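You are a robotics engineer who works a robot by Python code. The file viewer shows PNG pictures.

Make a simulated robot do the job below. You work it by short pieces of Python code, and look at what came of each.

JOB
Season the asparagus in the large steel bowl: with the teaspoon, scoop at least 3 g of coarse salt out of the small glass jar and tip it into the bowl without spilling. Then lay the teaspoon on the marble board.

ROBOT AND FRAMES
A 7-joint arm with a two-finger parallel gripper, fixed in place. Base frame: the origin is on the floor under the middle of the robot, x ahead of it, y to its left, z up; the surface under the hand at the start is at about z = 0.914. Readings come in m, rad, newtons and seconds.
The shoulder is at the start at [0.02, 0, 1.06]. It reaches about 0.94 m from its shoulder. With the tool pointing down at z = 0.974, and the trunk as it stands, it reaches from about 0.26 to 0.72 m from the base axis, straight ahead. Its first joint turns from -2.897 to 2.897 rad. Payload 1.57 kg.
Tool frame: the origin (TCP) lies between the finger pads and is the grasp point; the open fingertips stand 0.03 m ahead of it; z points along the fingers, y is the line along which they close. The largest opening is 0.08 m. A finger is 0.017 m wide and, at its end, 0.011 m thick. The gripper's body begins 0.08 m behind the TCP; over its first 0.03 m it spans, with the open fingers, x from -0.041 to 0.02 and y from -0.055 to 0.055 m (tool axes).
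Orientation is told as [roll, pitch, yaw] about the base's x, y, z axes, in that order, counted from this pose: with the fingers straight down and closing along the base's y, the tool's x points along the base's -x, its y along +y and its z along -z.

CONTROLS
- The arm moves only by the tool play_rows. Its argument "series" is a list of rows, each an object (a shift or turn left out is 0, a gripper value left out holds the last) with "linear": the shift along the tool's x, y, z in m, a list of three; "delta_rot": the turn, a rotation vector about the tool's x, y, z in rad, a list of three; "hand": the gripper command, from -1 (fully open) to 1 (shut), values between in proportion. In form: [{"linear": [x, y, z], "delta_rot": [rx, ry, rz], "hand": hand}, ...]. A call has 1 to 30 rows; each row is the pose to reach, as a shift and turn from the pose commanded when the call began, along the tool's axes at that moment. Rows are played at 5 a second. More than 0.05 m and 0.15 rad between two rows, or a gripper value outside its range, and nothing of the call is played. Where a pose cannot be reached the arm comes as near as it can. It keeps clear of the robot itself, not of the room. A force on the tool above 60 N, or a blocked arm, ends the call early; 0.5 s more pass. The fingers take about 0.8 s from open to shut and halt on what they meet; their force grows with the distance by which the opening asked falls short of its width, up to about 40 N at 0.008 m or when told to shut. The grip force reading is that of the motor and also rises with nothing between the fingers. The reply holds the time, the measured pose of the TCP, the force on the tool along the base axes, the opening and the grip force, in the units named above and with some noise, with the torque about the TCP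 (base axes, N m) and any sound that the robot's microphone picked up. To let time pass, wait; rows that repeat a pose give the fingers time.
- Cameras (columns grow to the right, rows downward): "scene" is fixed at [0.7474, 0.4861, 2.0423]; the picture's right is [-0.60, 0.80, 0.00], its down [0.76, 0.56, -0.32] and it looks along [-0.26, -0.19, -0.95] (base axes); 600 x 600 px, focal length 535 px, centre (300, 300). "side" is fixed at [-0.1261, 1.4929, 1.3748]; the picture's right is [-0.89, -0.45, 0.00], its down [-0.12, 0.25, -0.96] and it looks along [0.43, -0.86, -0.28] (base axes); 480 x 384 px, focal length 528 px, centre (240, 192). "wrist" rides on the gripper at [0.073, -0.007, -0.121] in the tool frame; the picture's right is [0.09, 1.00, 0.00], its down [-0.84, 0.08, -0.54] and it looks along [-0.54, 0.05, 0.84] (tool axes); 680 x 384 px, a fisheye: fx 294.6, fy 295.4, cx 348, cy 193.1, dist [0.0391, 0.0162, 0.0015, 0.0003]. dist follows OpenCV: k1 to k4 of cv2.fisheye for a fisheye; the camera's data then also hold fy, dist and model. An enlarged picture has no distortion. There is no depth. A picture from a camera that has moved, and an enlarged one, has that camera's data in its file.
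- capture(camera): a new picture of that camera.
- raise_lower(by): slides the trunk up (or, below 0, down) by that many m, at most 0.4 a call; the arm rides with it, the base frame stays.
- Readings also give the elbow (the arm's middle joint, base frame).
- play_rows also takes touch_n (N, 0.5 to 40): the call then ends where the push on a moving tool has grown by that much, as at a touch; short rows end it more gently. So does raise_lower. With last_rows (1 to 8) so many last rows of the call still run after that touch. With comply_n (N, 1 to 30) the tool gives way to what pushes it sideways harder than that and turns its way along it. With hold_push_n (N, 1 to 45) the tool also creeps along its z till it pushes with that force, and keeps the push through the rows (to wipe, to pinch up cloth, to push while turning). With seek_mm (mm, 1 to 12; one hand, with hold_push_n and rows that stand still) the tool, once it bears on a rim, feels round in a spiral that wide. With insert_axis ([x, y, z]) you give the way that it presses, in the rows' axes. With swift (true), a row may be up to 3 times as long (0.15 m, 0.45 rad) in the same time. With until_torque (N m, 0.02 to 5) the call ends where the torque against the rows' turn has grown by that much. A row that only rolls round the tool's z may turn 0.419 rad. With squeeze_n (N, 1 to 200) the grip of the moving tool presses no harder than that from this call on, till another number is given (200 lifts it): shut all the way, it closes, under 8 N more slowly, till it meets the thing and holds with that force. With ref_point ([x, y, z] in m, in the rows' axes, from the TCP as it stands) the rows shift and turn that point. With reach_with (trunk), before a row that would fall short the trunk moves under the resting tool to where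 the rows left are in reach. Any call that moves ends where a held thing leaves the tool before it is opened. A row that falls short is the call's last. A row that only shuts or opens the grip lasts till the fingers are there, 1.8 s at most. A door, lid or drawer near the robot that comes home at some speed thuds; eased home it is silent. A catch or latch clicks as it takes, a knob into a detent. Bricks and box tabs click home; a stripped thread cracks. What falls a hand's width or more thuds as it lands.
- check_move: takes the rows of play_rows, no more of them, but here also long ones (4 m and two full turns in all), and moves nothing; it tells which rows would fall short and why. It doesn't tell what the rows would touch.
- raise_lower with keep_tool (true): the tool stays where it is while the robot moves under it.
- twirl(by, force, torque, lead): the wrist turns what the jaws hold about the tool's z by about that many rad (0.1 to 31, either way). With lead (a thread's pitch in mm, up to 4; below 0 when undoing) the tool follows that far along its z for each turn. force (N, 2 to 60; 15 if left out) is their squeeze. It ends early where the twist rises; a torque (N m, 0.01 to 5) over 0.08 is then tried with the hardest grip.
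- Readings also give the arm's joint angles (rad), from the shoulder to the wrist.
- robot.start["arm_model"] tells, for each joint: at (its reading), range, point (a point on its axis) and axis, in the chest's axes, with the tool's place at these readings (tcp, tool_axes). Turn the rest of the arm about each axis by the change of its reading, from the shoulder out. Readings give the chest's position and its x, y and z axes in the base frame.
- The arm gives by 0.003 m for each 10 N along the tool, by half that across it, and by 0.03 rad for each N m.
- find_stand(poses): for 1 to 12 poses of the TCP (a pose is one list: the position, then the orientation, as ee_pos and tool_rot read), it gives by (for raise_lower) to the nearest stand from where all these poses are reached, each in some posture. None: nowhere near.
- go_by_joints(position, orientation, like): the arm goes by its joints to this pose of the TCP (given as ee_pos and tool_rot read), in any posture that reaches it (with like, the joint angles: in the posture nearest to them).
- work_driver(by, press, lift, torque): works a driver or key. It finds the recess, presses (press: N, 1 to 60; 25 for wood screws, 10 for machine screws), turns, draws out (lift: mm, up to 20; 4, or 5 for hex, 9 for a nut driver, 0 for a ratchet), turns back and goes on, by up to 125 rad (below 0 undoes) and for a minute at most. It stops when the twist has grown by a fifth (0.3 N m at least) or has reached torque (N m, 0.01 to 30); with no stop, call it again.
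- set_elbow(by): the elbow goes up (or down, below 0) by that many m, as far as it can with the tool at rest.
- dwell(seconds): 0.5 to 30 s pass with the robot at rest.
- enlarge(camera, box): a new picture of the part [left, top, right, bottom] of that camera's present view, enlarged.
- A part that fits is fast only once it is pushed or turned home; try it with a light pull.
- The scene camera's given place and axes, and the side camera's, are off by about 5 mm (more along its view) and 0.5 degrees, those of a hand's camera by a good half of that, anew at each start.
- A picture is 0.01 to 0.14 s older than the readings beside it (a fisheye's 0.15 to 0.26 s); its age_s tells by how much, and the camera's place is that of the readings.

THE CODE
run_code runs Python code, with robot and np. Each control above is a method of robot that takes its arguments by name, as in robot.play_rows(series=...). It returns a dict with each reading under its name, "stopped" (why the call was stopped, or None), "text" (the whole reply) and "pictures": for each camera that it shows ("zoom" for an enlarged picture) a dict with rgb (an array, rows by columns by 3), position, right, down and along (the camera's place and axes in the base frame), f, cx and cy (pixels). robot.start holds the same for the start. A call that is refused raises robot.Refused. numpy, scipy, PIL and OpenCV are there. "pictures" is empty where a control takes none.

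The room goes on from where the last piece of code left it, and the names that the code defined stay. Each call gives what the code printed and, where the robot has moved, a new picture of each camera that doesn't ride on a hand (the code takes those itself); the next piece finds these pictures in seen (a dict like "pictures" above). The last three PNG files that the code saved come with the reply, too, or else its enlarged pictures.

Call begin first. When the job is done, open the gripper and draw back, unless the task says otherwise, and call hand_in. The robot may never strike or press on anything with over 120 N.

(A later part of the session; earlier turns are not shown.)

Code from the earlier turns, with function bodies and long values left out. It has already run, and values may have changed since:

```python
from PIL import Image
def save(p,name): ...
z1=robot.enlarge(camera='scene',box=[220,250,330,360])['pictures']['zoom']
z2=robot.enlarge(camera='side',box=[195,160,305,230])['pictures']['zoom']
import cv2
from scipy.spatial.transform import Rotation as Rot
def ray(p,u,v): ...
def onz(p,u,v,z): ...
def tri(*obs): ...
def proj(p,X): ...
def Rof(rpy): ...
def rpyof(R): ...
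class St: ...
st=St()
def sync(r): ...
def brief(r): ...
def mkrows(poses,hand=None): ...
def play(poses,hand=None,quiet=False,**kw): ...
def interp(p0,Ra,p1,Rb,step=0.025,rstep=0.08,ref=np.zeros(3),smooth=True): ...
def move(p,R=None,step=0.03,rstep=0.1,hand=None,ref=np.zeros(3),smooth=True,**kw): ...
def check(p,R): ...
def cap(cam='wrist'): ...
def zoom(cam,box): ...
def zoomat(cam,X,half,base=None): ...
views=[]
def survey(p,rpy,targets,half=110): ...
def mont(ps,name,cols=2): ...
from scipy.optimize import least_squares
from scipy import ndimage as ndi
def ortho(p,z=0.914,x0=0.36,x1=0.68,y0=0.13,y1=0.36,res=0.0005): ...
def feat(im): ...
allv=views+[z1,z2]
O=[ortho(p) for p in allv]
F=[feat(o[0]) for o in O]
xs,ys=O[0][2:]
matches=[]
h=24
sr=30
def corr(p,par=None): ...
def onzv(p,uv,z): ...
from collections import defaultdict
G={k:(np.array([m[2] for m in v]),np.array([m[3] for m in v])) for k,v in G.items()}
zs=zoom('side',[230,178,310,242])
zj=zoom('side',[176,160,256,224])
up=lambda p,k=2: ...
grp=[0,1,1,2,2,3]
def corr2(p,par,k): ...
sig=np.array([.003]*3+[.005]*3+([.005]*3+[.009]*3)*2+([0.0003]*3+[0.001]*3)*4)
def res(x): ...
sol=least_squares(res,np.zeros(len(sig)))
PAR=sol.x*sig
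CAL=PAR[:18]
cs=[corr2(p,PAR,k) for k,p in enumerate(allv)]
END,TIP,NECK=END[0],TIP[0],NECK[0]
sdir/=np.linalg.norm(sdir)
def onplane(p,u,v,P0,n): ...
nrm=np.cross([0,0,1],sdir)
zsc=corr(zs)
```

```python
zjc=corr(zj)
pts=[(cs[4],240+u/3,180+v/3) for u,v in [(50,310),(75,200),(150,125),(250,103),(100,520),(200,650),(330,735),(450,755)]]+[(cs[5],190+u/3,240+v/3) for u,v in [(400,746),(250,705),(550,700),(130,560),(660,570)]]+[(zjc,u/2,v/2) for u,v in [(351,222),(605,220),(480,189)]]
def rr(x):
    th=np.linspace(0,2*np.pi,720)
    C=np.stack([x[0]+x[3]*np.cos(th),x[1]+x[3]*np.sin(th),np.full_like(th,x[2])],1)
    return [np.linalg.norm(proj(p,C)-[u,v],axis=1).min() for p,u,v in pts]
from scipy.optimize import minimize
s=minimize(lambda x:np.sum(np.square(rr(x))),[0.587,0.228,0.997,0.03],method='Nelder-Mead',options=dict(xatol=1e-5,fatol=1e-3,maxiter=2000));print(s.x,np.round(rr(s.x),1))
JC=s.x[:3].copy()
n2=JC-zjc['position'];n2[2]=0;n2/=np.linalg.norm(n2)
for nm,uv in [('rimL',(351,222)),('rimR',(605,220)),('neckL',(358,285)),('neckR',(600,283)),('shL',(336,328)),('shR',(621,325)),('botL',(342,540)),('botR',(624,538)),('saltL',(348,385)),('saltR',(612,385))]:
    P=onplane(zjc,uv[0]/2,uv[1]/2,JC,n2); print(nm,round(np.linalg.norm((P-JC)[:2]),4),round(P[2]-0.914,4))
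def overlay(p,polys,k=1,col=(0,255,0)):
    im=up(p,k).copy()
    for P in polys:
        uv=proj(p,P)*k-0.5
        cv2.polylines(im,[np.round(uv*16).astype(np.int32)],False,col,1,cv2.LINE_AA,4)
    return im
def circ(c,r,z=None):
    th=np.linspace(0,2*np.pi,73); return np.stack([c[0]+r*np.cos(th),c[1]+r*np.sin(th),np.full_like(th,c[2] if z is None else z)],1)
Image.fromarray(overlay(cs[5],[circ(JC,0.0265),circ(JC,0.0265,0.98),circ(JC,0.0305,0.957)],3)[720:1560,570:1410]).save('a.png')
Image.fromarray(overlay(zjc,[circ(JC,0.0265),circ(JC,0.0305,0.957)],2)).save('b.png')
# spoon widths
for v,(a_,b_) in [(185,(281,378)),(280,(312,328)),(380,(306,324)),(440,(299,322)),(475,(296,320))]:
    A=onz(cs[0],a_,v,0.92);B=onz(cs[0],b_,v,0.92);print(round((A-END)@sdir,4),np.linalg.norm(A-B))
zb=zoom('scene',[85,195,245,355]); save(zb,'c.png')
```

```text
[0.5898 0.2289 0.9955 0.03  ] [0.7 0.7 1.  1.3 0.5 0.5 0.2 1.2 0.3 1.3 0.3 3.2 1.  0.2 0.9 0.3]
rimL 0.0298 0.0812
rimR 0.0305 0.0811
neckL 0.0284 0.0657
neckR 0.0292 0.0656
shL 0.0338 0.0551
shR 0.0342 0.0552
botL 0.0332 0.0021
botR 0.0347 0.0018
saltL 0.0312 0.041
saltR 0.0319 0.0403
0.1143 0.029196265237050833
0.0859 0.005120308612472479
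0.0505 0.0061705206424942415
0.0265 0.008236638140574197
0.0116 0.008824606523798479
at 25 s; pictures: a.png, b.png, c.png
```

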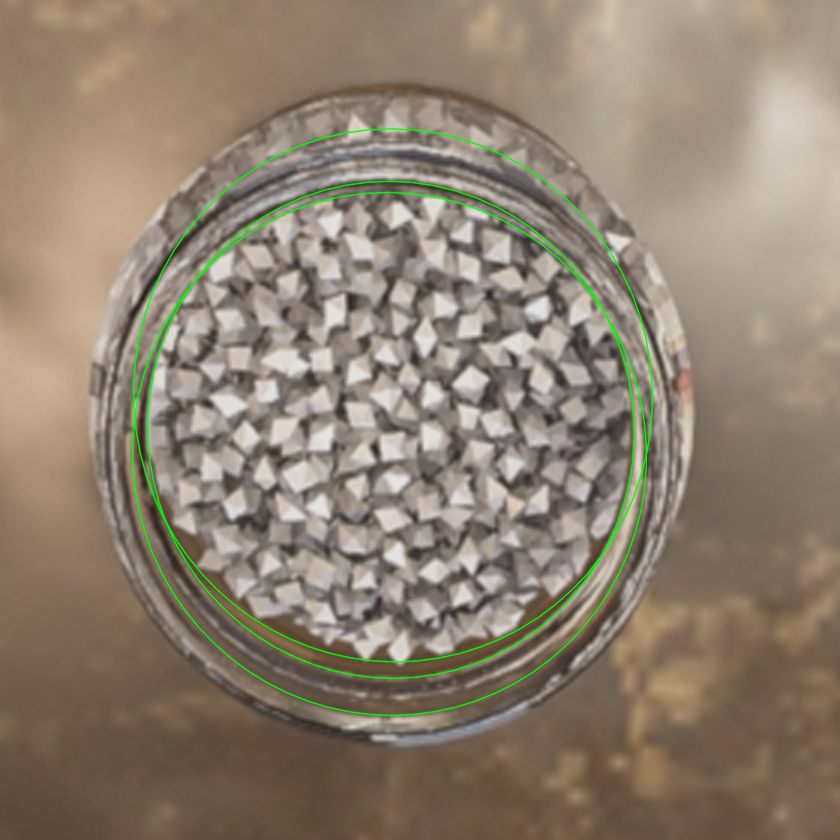

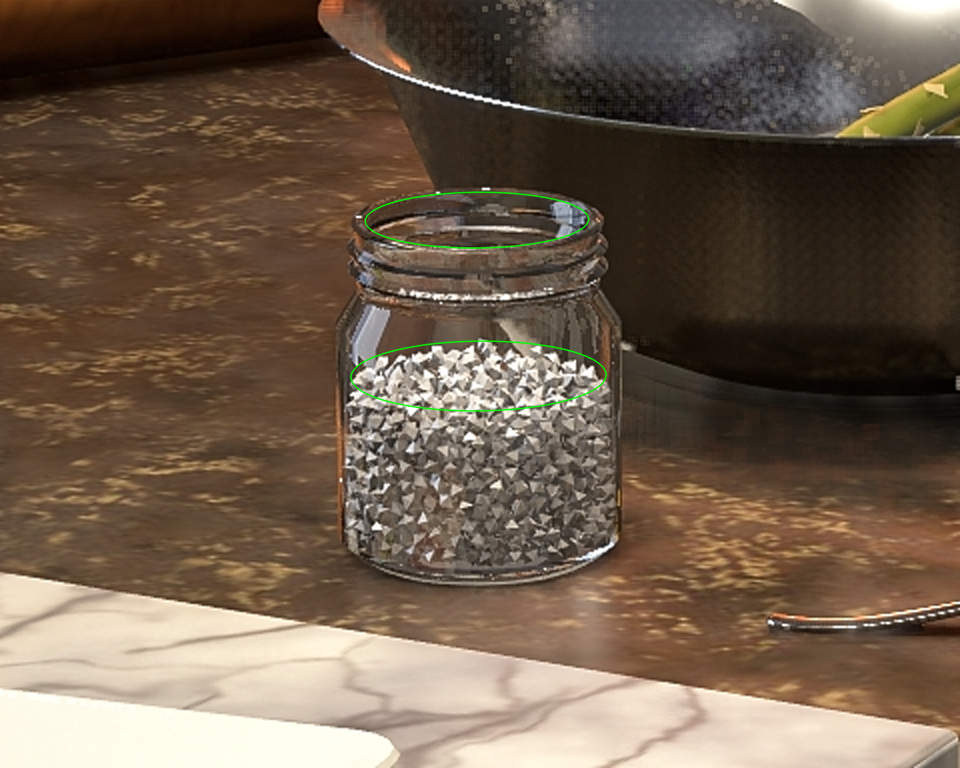

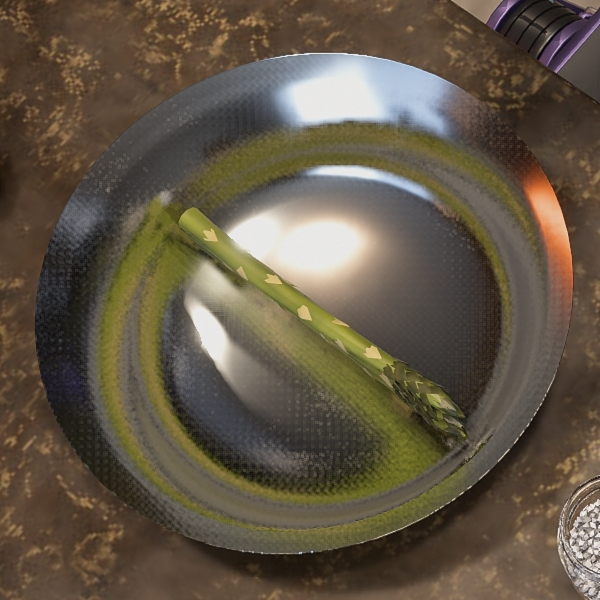

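```python
ALPHA=0.24; YAW=0.4448
Rg=Rof([0,ALPHA,YAW])
GP=END+0.038*sdir; GP[2]=0.914
pg=GP-Rg[:,2]*0.03
print(check(pg,Rg))
move(pg+[0,0,0.10],Rg,hand=0.45,quiet=True)
move(pg+[0,0,0.018],Rg,step=0.015)
r=robot.dwell(seconds=0.6); brief(r)
w=cap(); zw=zoomat('wrist',GP+[0,0,0.01],60,w); zs=zoom('side',[220,160,300,224])
Image.fromarray(up(zs)).save('a.png'); save(zw,'b.png'); save(w,'c.png')
Rm=Rof(r['tool_rot']);pm=np.array(r['ee_pos'])
def T(v): return pm+np.array(v)@Rm.T
hw=r['width']/2
polys=[T([[-.0085,s*hw,0],[-.0085,s*hw,.03],[.0085,s*hw,.03],[.0085,s*hw,0]]) for s in(1,-1)]+[np.array([END,NECK,TIP])]
Image.fromarray(overlay(corr(zs),polys,2)).save('a.png');Image.fromarray(overlay(corr(zw),polys,1)).save('b.png')
```

```text
every row is in reach
t 29.4 pos [0.4705 0.2431 0.9623] rot [-0.003  0.241  0.444] F [0.7, 0.5, 0.3] M [0.0, -0.03, 0.0] w 0.0224 g 0.0 stop None
   err mm 2.4 rad 0.003 q [-0.368, 0.653, 0.182, 1.452, -0.096, 1.288, 0.119]
t 30.0 pos [0.4704 0.243  0.9627] rot [-0.003  0.241  0.444] F [-0.5, 0.5, 0.2] M [0.03, -0.01, 0.03] w 0.0224 g 0.0 stop None
at 30 s; pictures: scene, side, c.png, a.png, b.png
```

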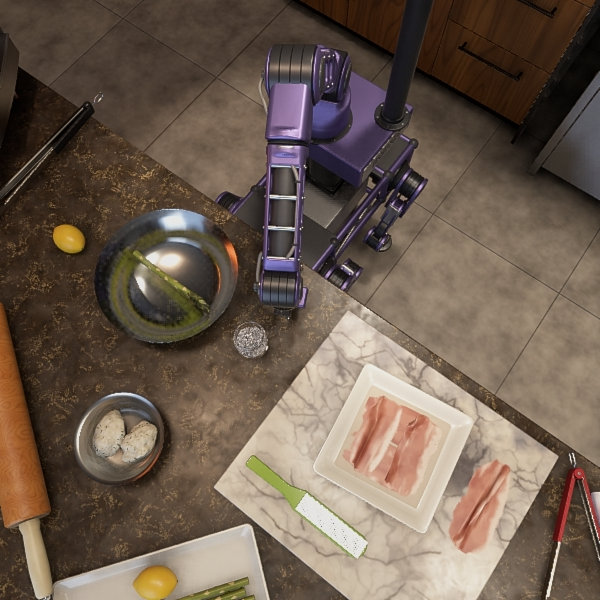

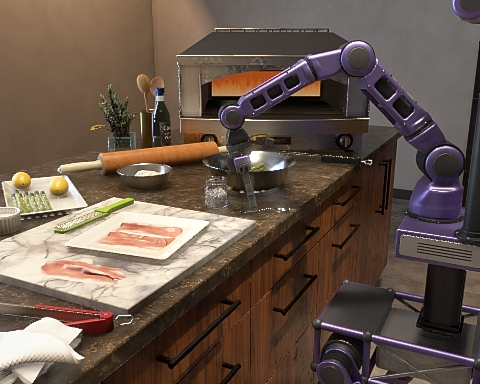

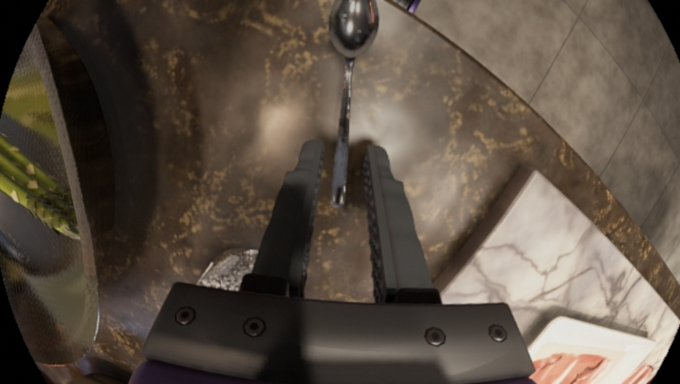

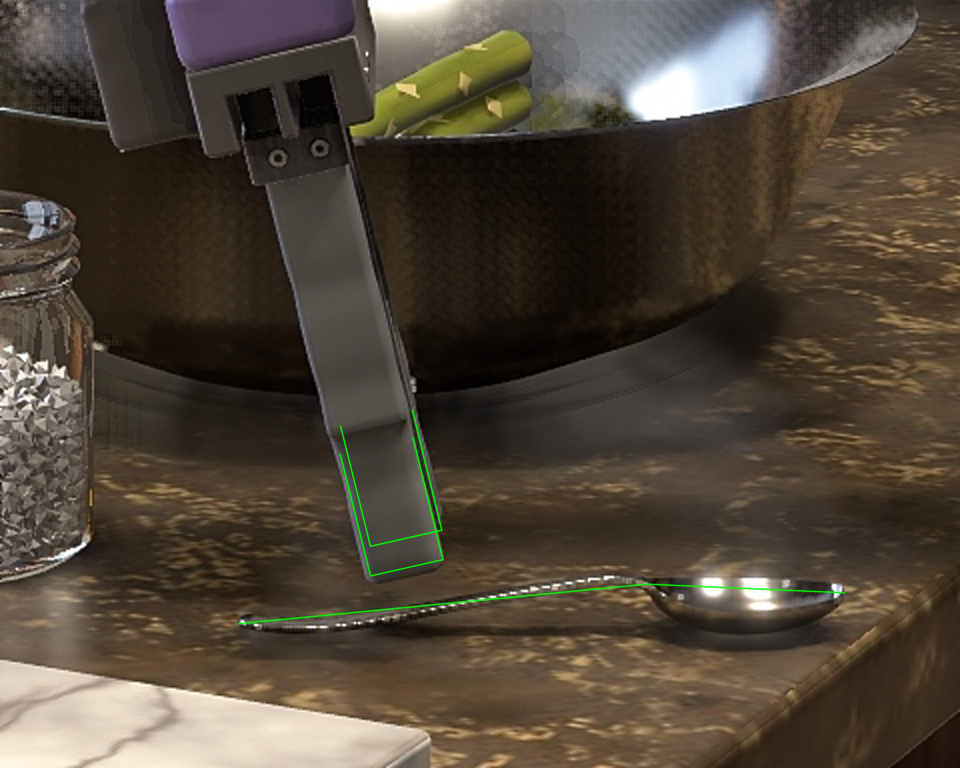

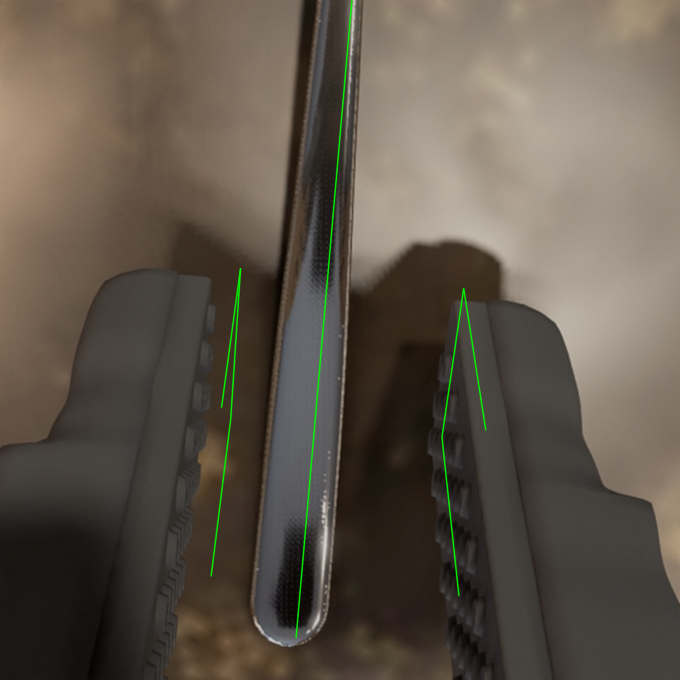

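```python
p1=st.p+0.003*sdir-0.0012*Rg[:,1]
move(p1+[0,0,-0.010],step=0.005)
r=move(p1+[0,0,-0.021],step=0.0012,touch_n=2.5,smooth=False); brief(r)
r=robot.dwell(seconds=0.6); brief(r)
w=cap(); zw=zoomat('wrist',GP+[0,0,0.005],60,w); zs=zoom('side',[220,170,300,234])
Image.fromarray(up(zs)).save('a.png'); save(zw,'b.png')
```

```text
t 31.2 pos [0.4687 0.2401 0.9517] rot [-0.003  0.241  0.444] F [0.8, 0.0, -0.7] M [0.01, -0.01, 0.0] w 0.0224 g 0.2 stop None
   err mm 1.5 rad 0.003 q [-0.365, 0.658, 0.18, 1.477, -0.098, 1.258, 0.117]
time: 33.5
ee_pos: [0.4689, 0.2402, 0.9456]
tool_rot: [-0.003, 0.241, 0.444]
wrist_force: [0.5, -0.5, 0.0]
moment: [-0.01, -0.03, -0.01]
width: 0.0224
grasp_force: 0.1
joint angles: [-0.367, 0.667, 0.178, 1.482, -0.098, 1.244, 0.117]
elbow: [0.2493, 0.0968, 1.3218]
joints allow a turn about the tool's z of: [3.665, -3.665]
trunk travel left (down, up): [-0.076, 0.039]
chest position: [0.0002, 0.0004, 1.0611]
chest axes: [[1.0, 0.0, 0.0], [0.0, 1.0, 0.0], [0.0, 0.0, 1.0]]
stopped in row 9: the force on the tool changed by as much as was asked; the commanded pose now lies on the row's line, as far along as the tool got
t 33.5 pos [0.4689 0.2402 0.9456] rot [-0.003  0.241  0.444] F [0.5, -0.5, 0.0] M [-0.01, -0.03, -0.01] w 0.0224 g 0.1 stop stopped in row 9: the force on the tool changed by as much as was asked; the commanded pose now lies on the row's line, as far along as the tool got
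t 34.1 pos [0.4689 0.2402 0.9456] rot [-0.003  0.241  0.444] F [0.1, 0.1, 1.5] M [-0.01, 0.0, -0.02] w 0.0224 g 0.0 stop None
at 34 s; pictures: scene, side, a.png, b.png
```

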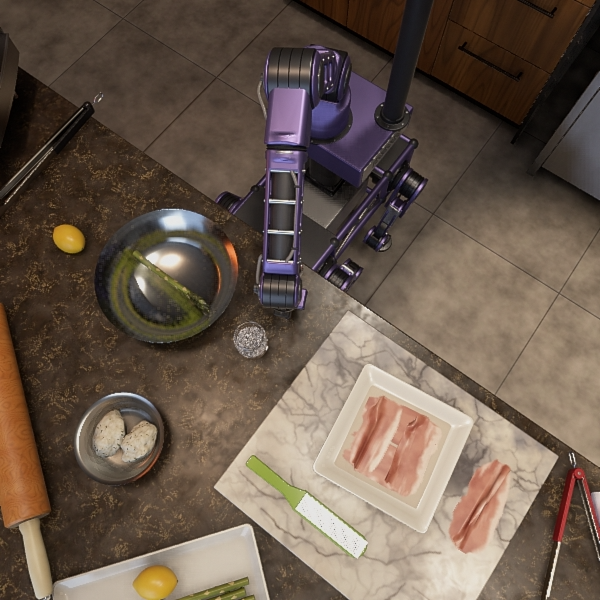

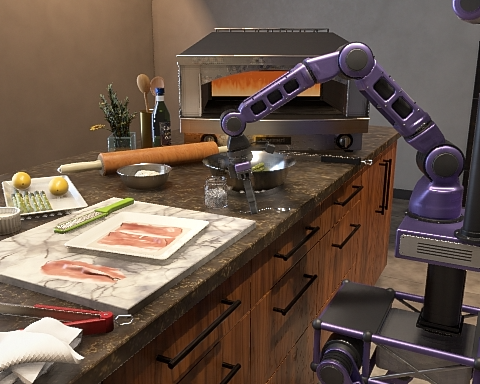

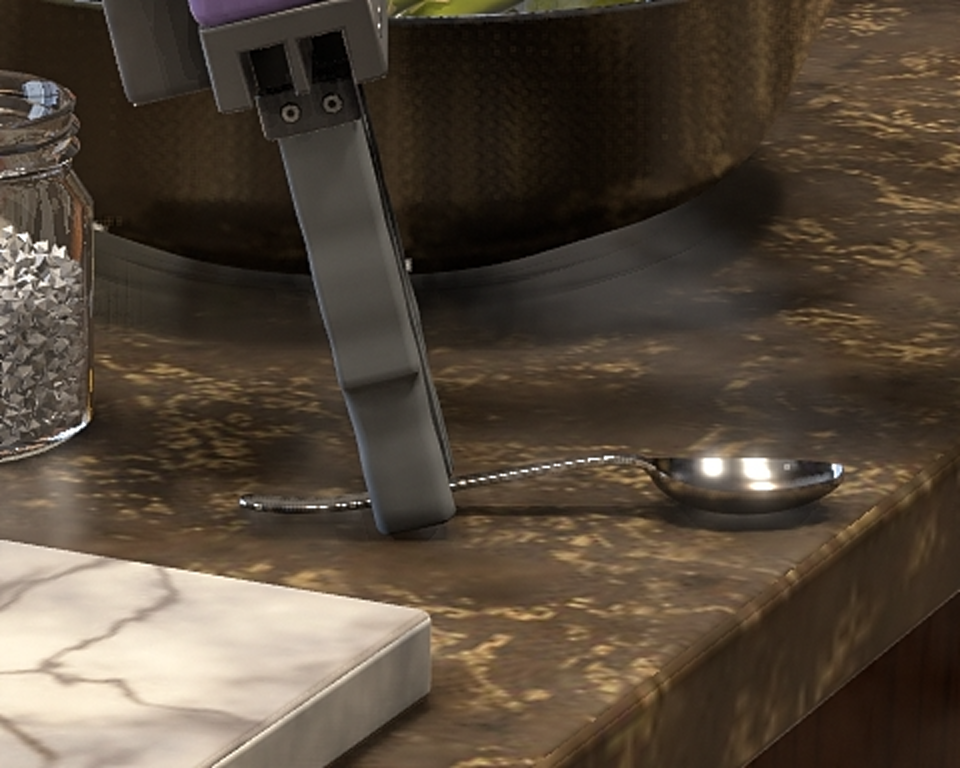

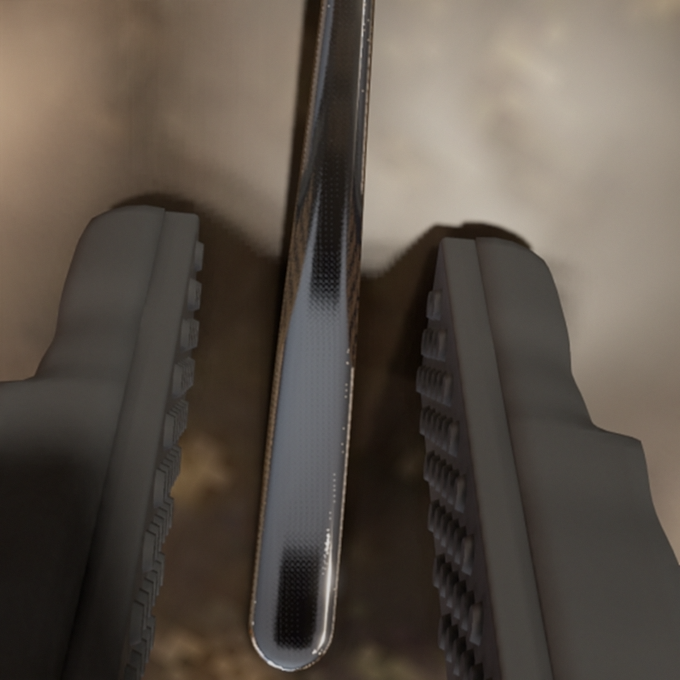

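```python
def hold(n,hand,**kw):
    r=robot.play_rows(series=[{'hand':float(hand)}]*n,**kw); st.last=r; return r
r=robot.play_rows(series=[{'hand':h,'linear':[0,0,-0.0002]} for h in (0.55,0.65,0.72,0.78,0.85,0.92,1,1,1)]); brief(r); sync(r)
grasp_pose=(np.array(r['ee_pos']),Rof(r['tool_rot']))
move(st.p+[0,0,0.03],step=0.005)
r=robot.dwell(seconds=0.6); brief(r)
w=cap(); zw=zoom('wrist',[250,0,450,200]); zs=zoom('side',[220,160,300,224])
Image.fromarray(up(zs)).save('a.png'); save(zw,'b.png')
```

```text
t 36.2 pos [0.4691 0.24   0.9456] rot [-0.003  0.241  0.444] F [-0.2, 0.8, -1.0] M [0.01, 0.02, 0.02] w 0.007 g 29.5 stop None
t 38.5 pos [0.4691 0.2402 0.9748] rot [-0.002  0.24   0.444] F [-0.6, -0.7, -0.4] M [0.0, -0.03, -0.01] w 0.007 g 29.3 stop None
   err mm 0.8 rad 0.001 q [-0.361, 0.63, 0.182, 1.452, -0.093, 1.307, 0.112]
t 39.1 pos [0.469  0.2401 0.9747] rot [-0.003  0.241  0.445] F [0.4, 0.1, 0.1] M [-0.01, 0.0, -0.02] w 0.007 g 29.6 stop None
at 39 s; pictures: scene, side, a.png, b.png
```

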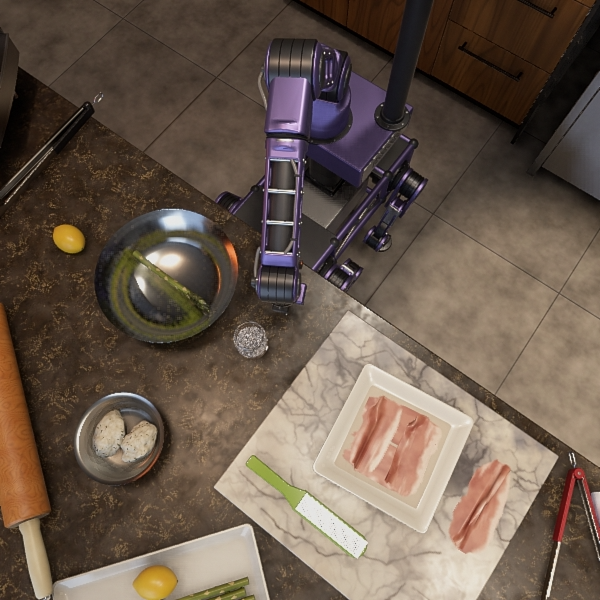

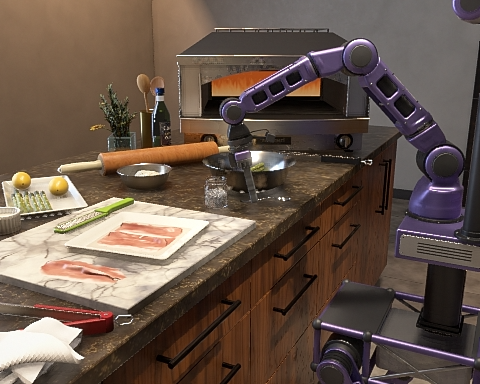

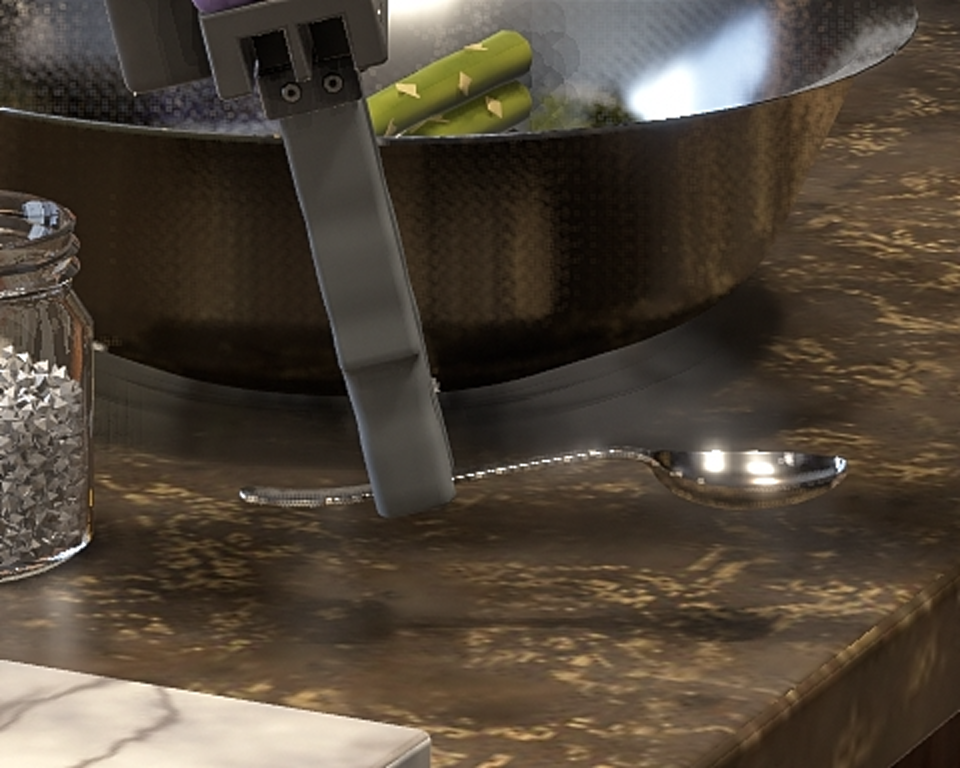

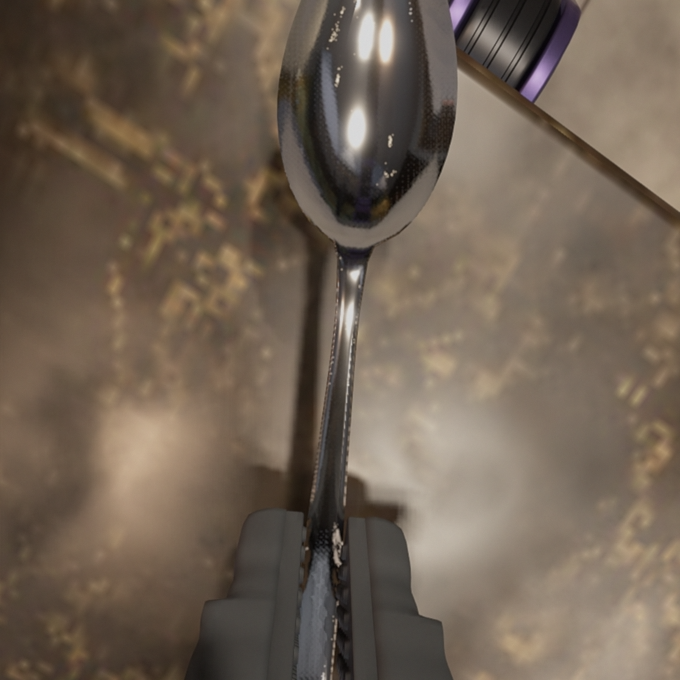

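```python
gp,gR=grasp_pose
E0=END.copy();E0[2]=0.914
def spw(s,h,l=0): return E0+sdir*s*1e-3+np.array([0,0,h*1e-3])+nrm*l*1e-3
prof=np.array([(0,1.9),(14.3,1.5),(28.2,2.9),(42.1,5.7),(60.5,9.5),(78.9,13.0),(86.9,14.1),(93.9,12.4)])
tt=np.linspace(0,2*np.pi,49)
rimW=np.array([spw(117+23*np.cos(t),11.3-1.1*np.cos(t),14.5*np.sin(t)*(1-0.1*np.cos(t))) for t in tt])
keel=np.array([(94,11),(98,6.5),(104,2.5),(111,0.4),(118,0),(126,1.2),(133,4.2),(138,7.8),(140,10.2)])
toT=lambda P:(np.array(P)-gp)@gR
MOD=[toT([spw(*q) for q in prof]),toT(rimW),toT([spw(*q) for q in keel])]
for m in MOD: m[:,1]-=toT(spw(42,5))[1]
tipT=MOD[1][0].copy(); print(tipT, MOD[0])
def pose(r): return np.array(r['ee_pos']),Rof(r['tool_rot'])
def spoonpolys(p,R): return [p+m@R.T for m in MOD]
r=robot.dwell(seconds=0.5)
zw=zoom('wrist',[280,0,430,30]); print({k:v for k,v in zw.items() if k!='rgb'})
Image.fromarray(overlay(corr(zw),spoonpolys(*pose(r)),1)).save('b.png')
Image.fromarray(overlay(corr(zs),spoonpolys(*pose(r)),2)).save('a.png')
zbs=zoom('side',[195,130,305,218]); Image.fromarray(up(zbs)).save('c.png')
zbc=corr(zb);zbsc=corr(zbs)
pts=[(zbc,u,v) for u,v in [(36,320),(335,53),(573,270),(280,554),(100,170),(490,108),(500,455),(95,470)]]+[(cs[7],u,v) for u,v in [(33,45),(443,47),(240,88)]]
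s=minimize(lambda x:np.sum(np.square(rr(x))),[0.587,0.02,1.0,0.135],method='Nelder-Mead',options=dict(xatol=1e-5,fatol=1e-3,maxiter=2000));print(s.x,np.round(rr(s.x),1)); BC=s.x.copy()
print('asp butt',tri((zbc,185,217),(cs[7],297,58)))
```

```text
[ 0.0978 -0.      0.0461] [[-0.0401  0.      0.0207]
 [-0.0264  0.      0.0245]
 [-0.0125  0.      0.0265]
 [ 0.0016 -0.      0.0271]
 [ 0.0204 -0.      0.0278]
 [ 0.0391 -0.      0.0288]
 [ 0.0472 -0.      0.0296]
 [ 0.0536 -0.      0.0329]]
{'position': array([0.4341, 0.2144, 1.1106]), 'right': array([-0.5108,  0.8595,  0.0211]), 'down': array([0.8155, 0.4766, 0.3283]), 'along': array([ 0.272 ,  0.185 , -0.9443]), 'f': 1143.5, 'cx': 306.9, 'cy': 1124.8, 'age_s': 0.184, 'ee': (None, None), 'cam': 'wrist'}
[0.5881 0.0097 1.0049 0.1488] [2.9 1.8 0.6 2.1 5.6 1.2 3.1 1.1 1.9 1.4 0.7]
asp butt (array([ 0.5884, -0.0958,  0.9697]), [0.0011, 0.0011])
at 40 s; pictures: scene, side, b.png, a.png, c.png
```

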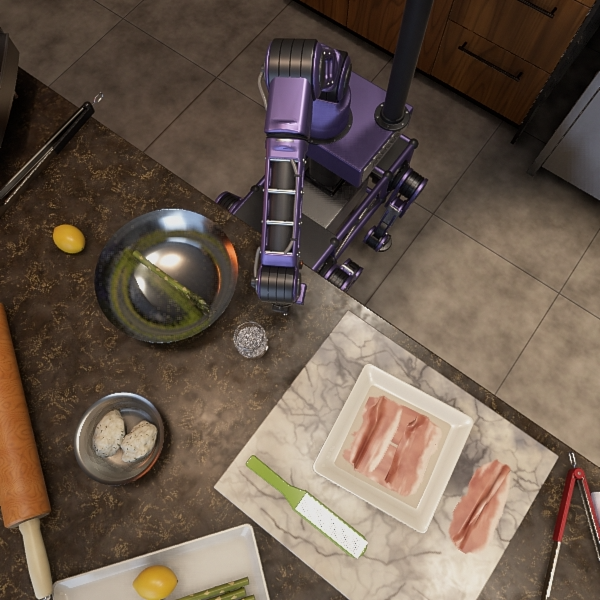

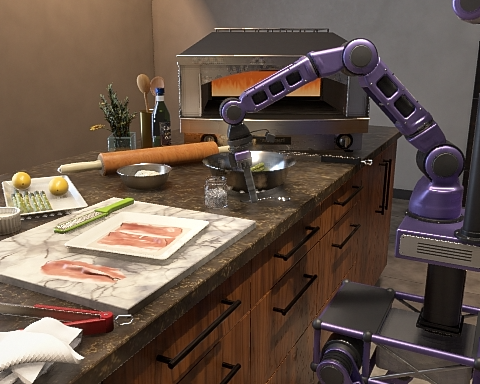

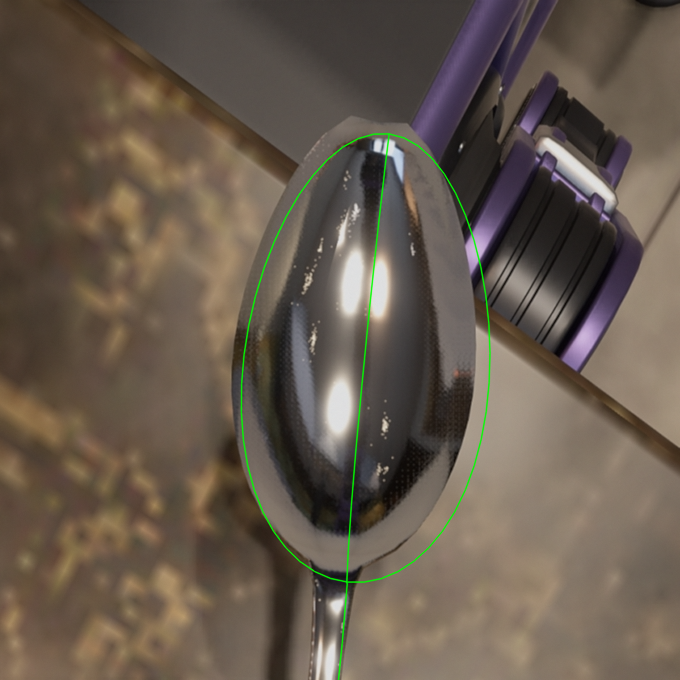

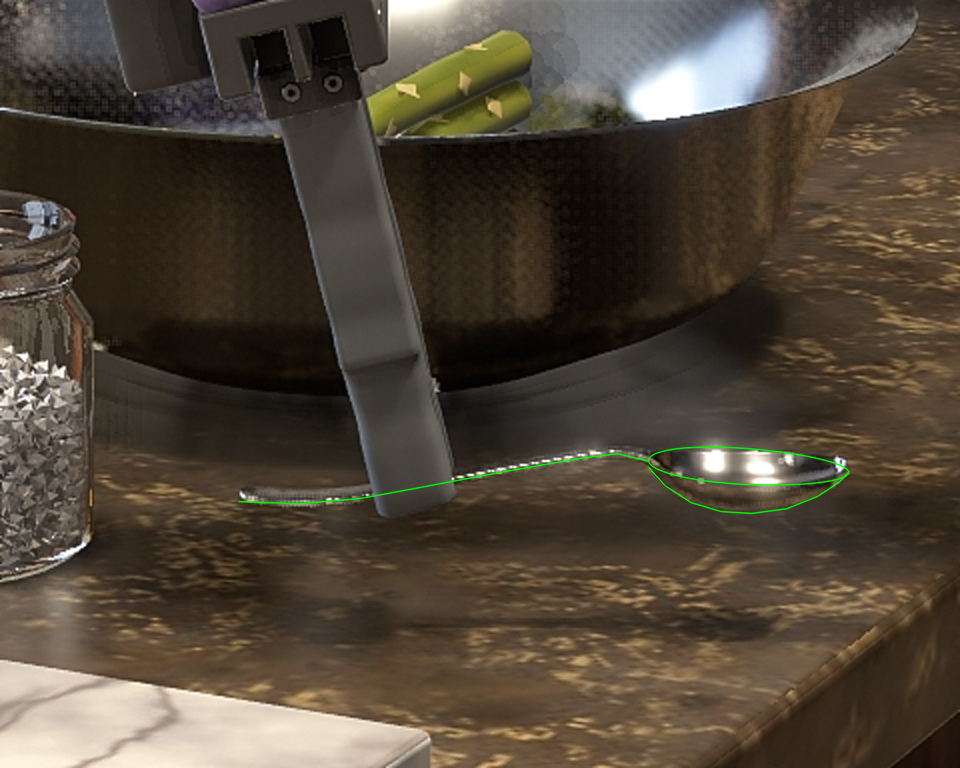

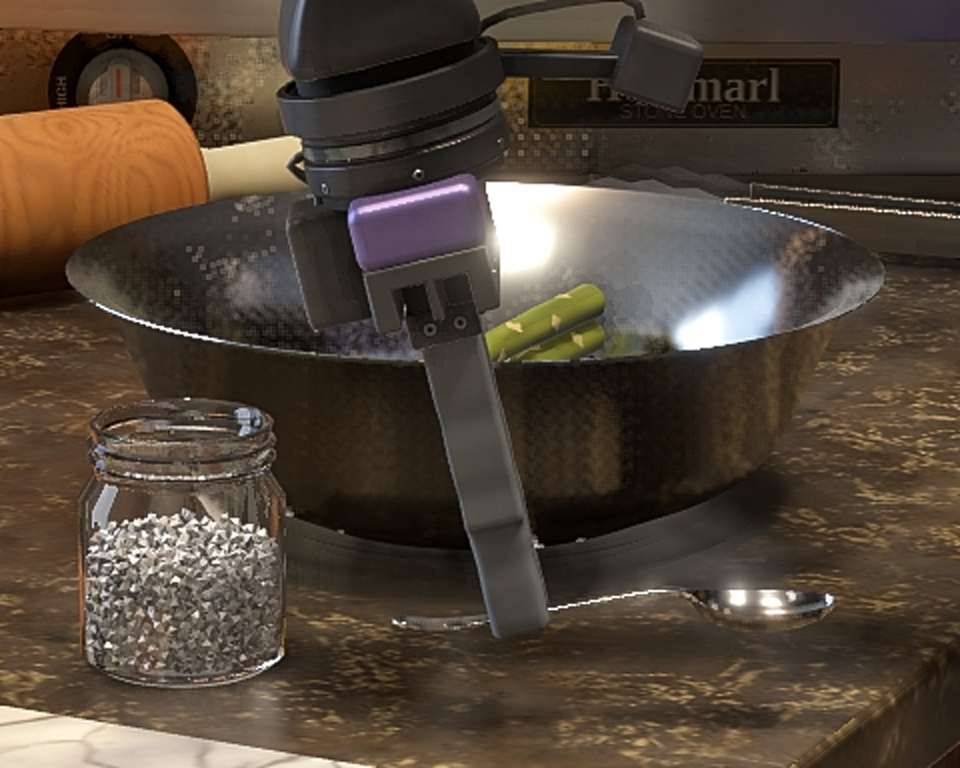

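```python
dz=gR.T@np.array([0,0,0.0013])
MOD=[m+dz for m in MOD]; tipT=MOD[1][0].copy()
EZ=np.array([0,0,1.])
def Rsp(th,yaw=YAW): return Rof([0,ALPHA-np.radians(th),yaw])
def sp(u,h,th,l=0):
    R=Rsp(th); t=np.array([JC[0],JC[1],0.914])+sdir*u*1e-3+EZ*h*1e-3+nrm*l*1e-3
    return t-R@tipT,R
def unsp(p,R):
    t=p+R@tipT-np.array([JC[0],JC[1],0.914]); x=R[:,0]
    return np.array([t@sdir*1e3,t[2]*1e3,np.degrees(ALPHA-np.arctan2(x[2],x@sdir)),t@nrm*1e3])
def dens(m,n=8): return np.concatenate([np.linspace(a,b,n,endpoint=False) for a,b in zip(m[:-1],m[1:])]+[m[-1:]])
hd=dens(MOD[0],14)
PTS=np.concatenate([hd+[0,y,0.0014] for y in(-.003,0,.003)]+[MOD[1],dens(MOD[2])]+[np.array([[x,y,z] for x in(-.0085,.0085) for y in(-.015,-.004,.004,.015) for z in(0.03,0.02,0.01)])])
wall=dens(np.array([(31.3,3),(31.3,54.5),(26.5,64.5),(26.5,80.5),(27.3,81.5),(29.5,81.5),(30.8,75),(30.5,66),(34,55),(34,0)]),40)
from matplotlib.path import Path as MP
wp=MP(wall)
from scipy.spatial import cKDTree
wt=cKDTree(wall)
def clear(p,R):
    P=p+PTS@R.T-[JC[0],JC[1],0.914]; q=np.stack([np.hypot(P[:,0],P[:,1]),P[:,2]],1)*1e3
    d=wt.query(q)[0]*np.where(wp.contains_points(q),-1,1); far=(P@sdir)>0
    return round(d[~far].min() if (~far).any() else 99,1),round(d[far].min() if far.any() else 99,1)
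def thmin(u,h,m=2.0):
    best=None
    for th in np.arange(90,-8,-0.5):
        if clear(*sp(u,h,th))[0]<m: break
        best=th
    return best
for u,h in [(-8,46),(-4,44),(0,38),(8,30),(16,24),(22,22),(27,22),(28,26),(28,32),(28,40),(28,46),(28,52),(26,57),(24,62),(24,68),(24,74),(24,80),(24,86),(24,92)]:
    t=thmin(u,h); print(u,h,t,clear(*sp(u,h,t if t is not None else 90)))
for q in [(-4,110,76),(-4,44,76),(27,22,49),(24,90,0)]: print(q,sp(*q)[0],check(*sp(*q)))
```

```text
Traceback (most recent call last):
  File "code13", line 16, in <module>
    from matplotlib.path import Path as MP
ModuleNotFoundError: No module named 'matplotlib'
at 40 s; pictures: none, as the robot has not moved
```

```python
from scipy.spatial import cKDTree
wt=cKDTree(wall)
WM=np.zeros((1000,500),np.uint8); cv2.fillPoly(WM,[np.round(wall*10).astype(np.int32)],1)
def inside(q):
    i=np.round(q*10).astype(int); ok=(i[:,0]<500)&(i[:,1]<1000)&(i[:,1]>=0); o=np.zeros(len(q),bool); o[ok]=WM[i[ok,1],i[ok,0]]>0; return o
def clear(p,R):
    P=p+PTS@R.T-[JC[0],JC[1],0.914]; q=np.stack([np.hypot(P[:,0],P[:,1]),P[:,2]],1)*1e3
    d=wt.query(q)[0]*np.where(inside(q),-1,1); far=(P@sdir)>0
    return round(float(d[~far].min()) if (~far).any() else 99,1),round(float(d[far].min()) if far.any() else 99,1)
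def thmin(u,h,m=2.0):
    best=None
    for th in np.arange(90,-8,-0.5):
        if clear(*sp(u,h,th))[0]<m: break
        best=th
    return best
for u,h in [(-8,46),(-4,44),(0,38),(8,30),(16,24),(22,22),(27,22),(28,26),(28,32),(28,40),(28,46),(28,52),(26,57),(24,62),(24,68),(24,74),(24,80),(24,86),(24,92)]:
    t=thmin(u,h); print(u,h,t,clear(*sp(u,h,t if t is not None else 90)))
for q in [(-4,110,76),(-4,44,76),(27,22,49),(24,90,0)]: print(q,sp(*q)[0],check(*sp(*q)))
```

```text
-8 46 76.0 (2.0, 99)
-4 44 68.5 (2.2, 99)
0 38 60.5 (2.1, 99)
8 30 56.5 (2.1, 18.4)
16 24 55.5 (2.4, 15.3)
22 22 53.5 (2.5, 9.3)
27 22 51.0 (2.4, 4.3)
28 26 48.0 (2.1, 3.3)
28 32 44.5 (2.3, 3.4)
28 40 39.0 (2.4, 3.3)
28 46 34.0 (2.0, 3.3)
28 52 29.0 (2.1, 3.3)
26 57 25.0 (2.1, 3.7)
24 62 20.5 (2.0, 3.3)
24 68 14.5 (2.3, 2.5)
24 74 8.0 (2.0, 2.5)
24 80 1.5 (2.0, 2.5)
24 86 -5.0 (2.2, 5.2)
24 92 -7.5 (5.7, 9.1)
(-4, 110, 76) [0.5988 0.2332 1.1317] every row is in reach
(-4, 44, 76) [0.5988 0.2332 1.0657] every row is in reach
(27, 22, 49) [0.6144 0.2407 1.0292] every row is in reach
(24, 90, 0) [0.6638 0.2642 1.0242] would fall short: row 1 (row 1: the arm is stretched; short by 0.06 m and 0.0 rad; no clear posture reaches the last pose from here; it does with the tool turned by [0.227, -0.471, 0.0] rad about the base axes; with reach_with the robot looks for a place from which the rows are in reach)
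at 40 s; pictures: scene, side
```

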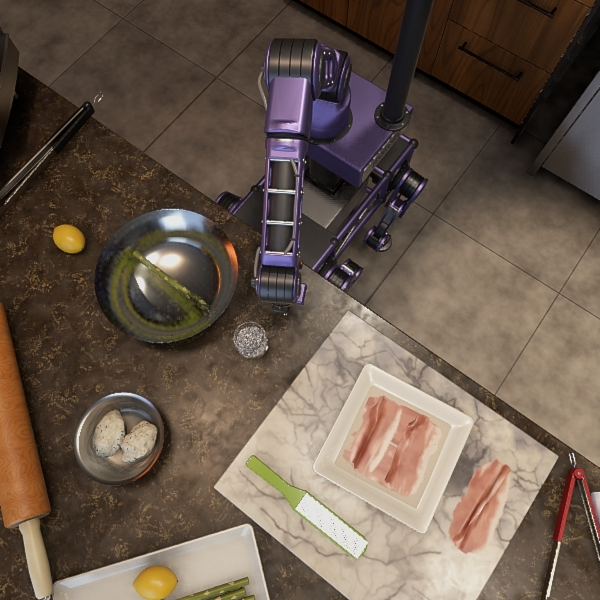

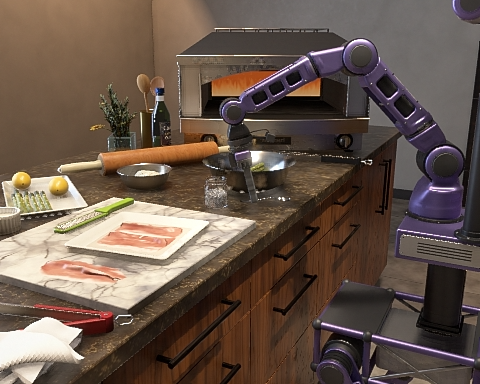

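```python
sdir0=sdir.copy(); nrm0=nrm.copy()
def setyaw(y):
    global YW,sdir,nrm
    YW=y; sdir=np.array([-np.cos(y),-np.sin(y),0]); nrm=np.cross(EZ,sdir)
def Rsp(th): return Rof([0,ALPHA-np.radians(th),YW])
def tippose(t,th):
    R=Rsp(th); return np.array(t)-R@tipT,R
for y in (1.5,1.7,1.9,2.1):
    setyaw(y)
    path=[(st.p+[0,0,0.15],st.R),sp(0,130,20),sp(-3,110,70),sp(-3,44,70),sp(27,22,51),sp(28,46,34),sp(24,86,-3),sp(24,115,-3),tippose([0.588,0.0,1.03],-3),tippose([0.588,0.0,0.985],70)]
    print(y,robot.check_move(series=mkrows(path))['text'])
```

```text
1.5 would fall short: row 8 (row 8: the arm is stretched; short by 0.016 m and 0.0 rad; another posture of the arm reaches the last pose; with reach_with the robot looks for a place from which the rows are in reach)
1.7 every row is in reach
1.9 every row is in reach
2.1 every row is in reach
at 40 s; pictures: scene, side
```

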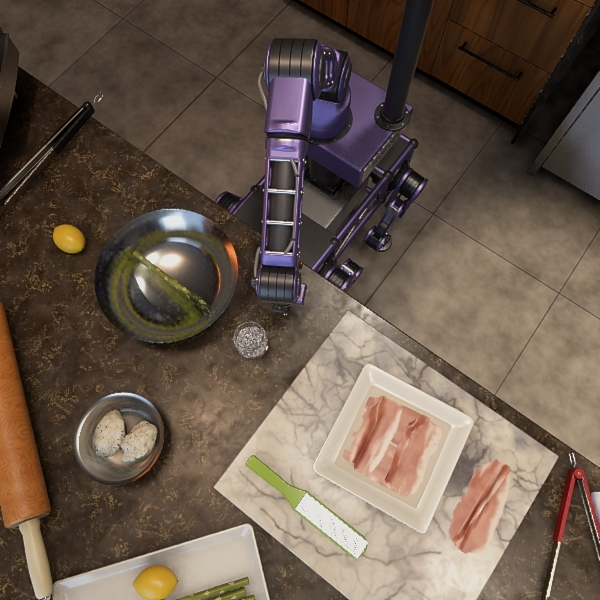

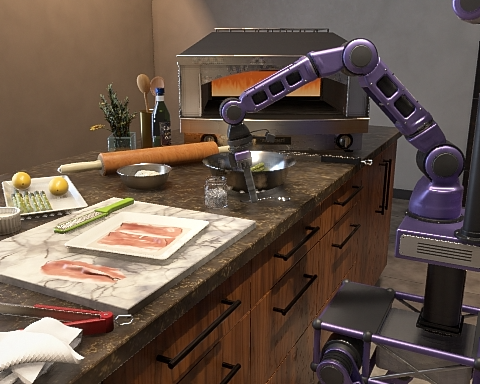

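```python
setyaw(1.9)
move(st.p+[0,0,0.14],quiet=True)
move(*sp(24,135,0),ref=tipT)
move(*sp(24,100,-3),ref=tipT,step=0.01)
def jarpolys(): return [circ(JC,0.03),circ(JC,0.0265),circ(JC,0.034,0.916)]
def look(ov=True,wb=[250,0,450,40],sb=[176,150,256,214],dw=0.6):
    r=robot.dwell(seconds=dw); brief(r); P=pose(r); print('spoon',unsp(*P),'cmd',unsp(st.p,st.R),'clear',clear(*P))
    zw=zoom('wrist',wb); zs=zoom('side',sb)
    polys=(spoonpolys(*P)+jarpolys()) if ov else []
    Image.fromarray(overlay(corr(zs),polys,2)).save('a.png');Image.fromarray(overlay(corr(zw),polys,1)).save('b.png')
    return r,zw,zs
r,zw,zs=look()
```

```text
t 46.5 pos [0.5634 0.3055 1.068 ] rot [0.001 0.237 1.902] F [-0.4, 0.2, -0.6] M [0.04, 0.0, 0.01] w 0.007 g 29.3 stop None
   err mm 1.5 rad 0.004 q [-0.44, 0.824, 0.36, 0.864, -0.482, 1.581, -1.182]
t 48.2 pos [0.5631 0.3064 1.027 ] rot [0.004 0.291 1.904] F [0.5, 0.6, 0.0] M [0.0, -0.01, -0.01] w 0.007 g 29.5 stop None
   err mm 1.9 rad 0.005 q [-0.463, 0.848, 0.333, 0.939, -0.52, 1.51, -1.138]
t 48.8 pos [0.5635 0.3075 1.0284] rot [0.002 0.291 1.904] F [0.5, 0.1, 0.1] M [0.0, -0.02, -0.01] w 0.007 g 28.7 stop None
spoon [23.9546 99.6215 -2.9222  0.895 ] cmd [ 24. 100.  -3.   0.] clear (15.5, 15.5)
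at 49 s; pictures: scene, side, a.png, b.png
```

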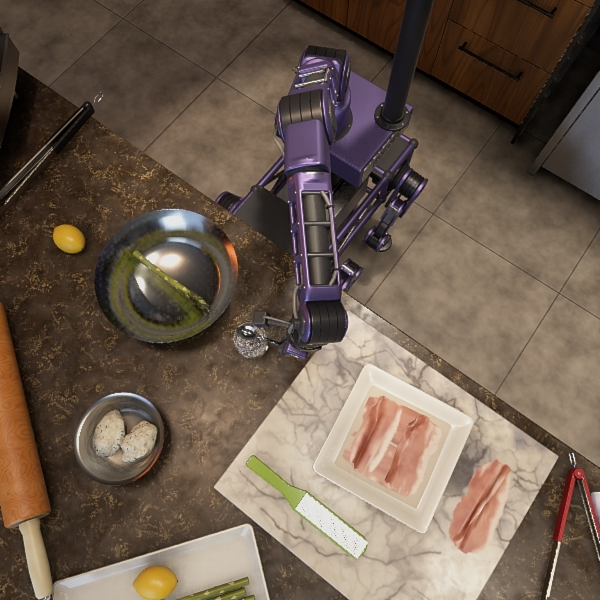

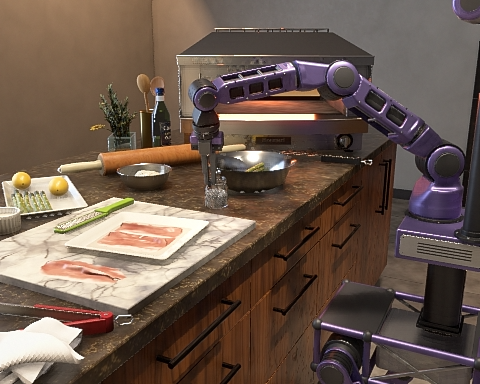

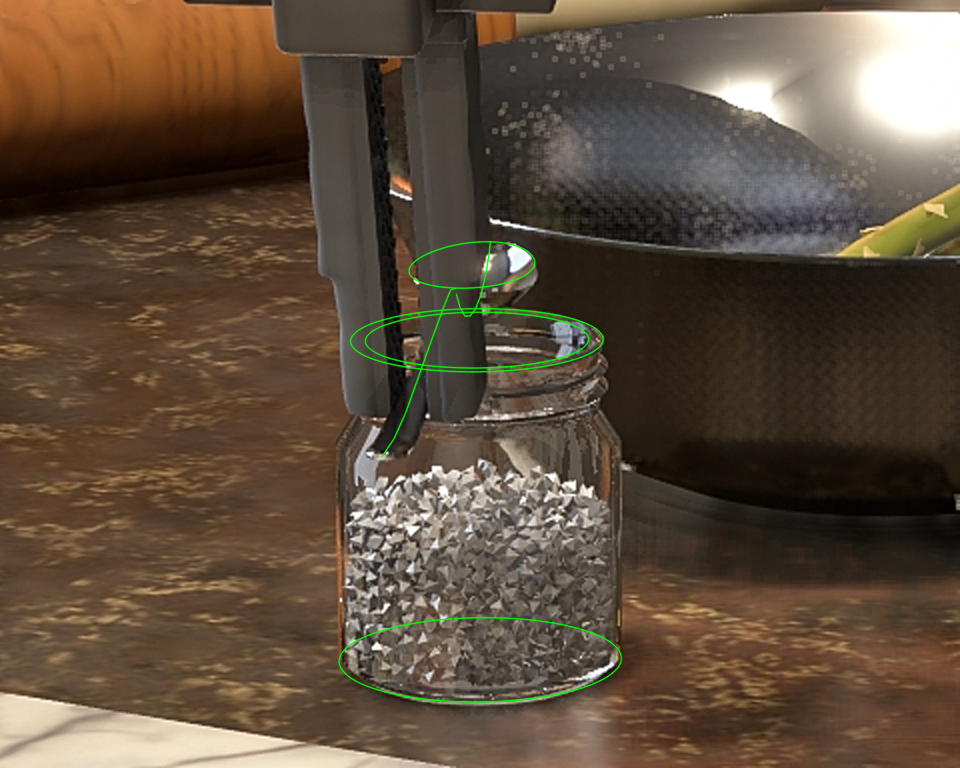

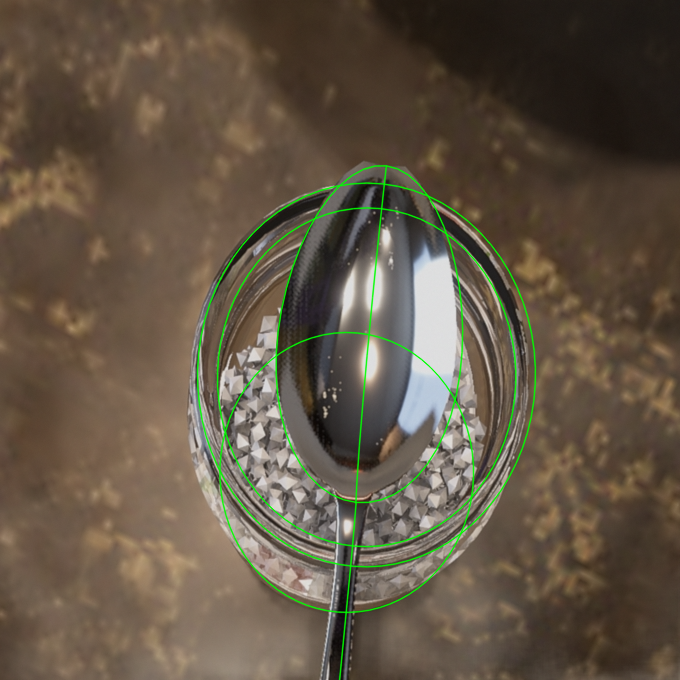

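```python
move(*sp(10,120,10),ref=tipT,step=0.015,quiet=True)
move(*sp(-2,105,70),ref=tipT,step=0.015,rstep=0.07)
move(*sp(-2,75,70),ref=tipT,step=0.006)
r,zw,zs=look()
print(r['text'])
```

```text
t 54.9 pos [0.5832 0.2464 1.1255] rot [-0.006 -0.987  1.904] F [0.1, -0.2, -0.3] M [-0.01, 0.01, -0.01] w 0.007 g 28.9 stop None
   err mm 0.8 rad 0.006 q [0.271, 0.908, 0.838, 1.011, 0.363, 1.431, -1.625]
t 57.0 pos [0.5843 0.2464 1.0944] rot [-0.005 -0.984  1.904] F [-0.9, 0.1, -0.6] M [0.03, -0.02, 0.02] w 0.007 g 29.2 stop None
   err mm 1.5 rad 0.004 q [0.286, 0.93, 0.833, 1.07, 0.356, 1.379, -1.672]
t 57.6 pos [0.5843 0.2464 1.0944] rot [-0.005 -0.984  1.904] F [0.2, 0.4, 0.5] M [0.02, 0.01, 0.03] w 0.007 g 28.8 stop None
spoon [-1.331  73.8975 70.1302  0.7794] cmd [-2. 75. 70. -0.] clear (12.2, 99)
time: 57.6
ee_pos: [0.5843, 0.2464, 1.0944]
tool_rot: [-0.005, -0.984, 1.904]
wrist_force: [0.2, 0.4, 0.5]
mean force: [-0.17, 0.17, -0.63]
moment: [0.02, 0.01, 0.03]
width: 0.007
grasp_force: 28.8
joint angles: [0.284, 0.93, 0.833, 1.07, 0.356, 1.379, -1.672]
elbow: [0.3183, -0.0623, 1.2594]
trunk travel left (down, up): [-0.076, 0.039]
chest position: [0.0002, 0.0004, 1.0611]
chest axes: [[1.0, 0.0, 0.0], [0.0, 1.0, 0.0], [0.0, 0.0, 1.0]]
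at 58 s; pictures: scene, side, a.png, b.png
```

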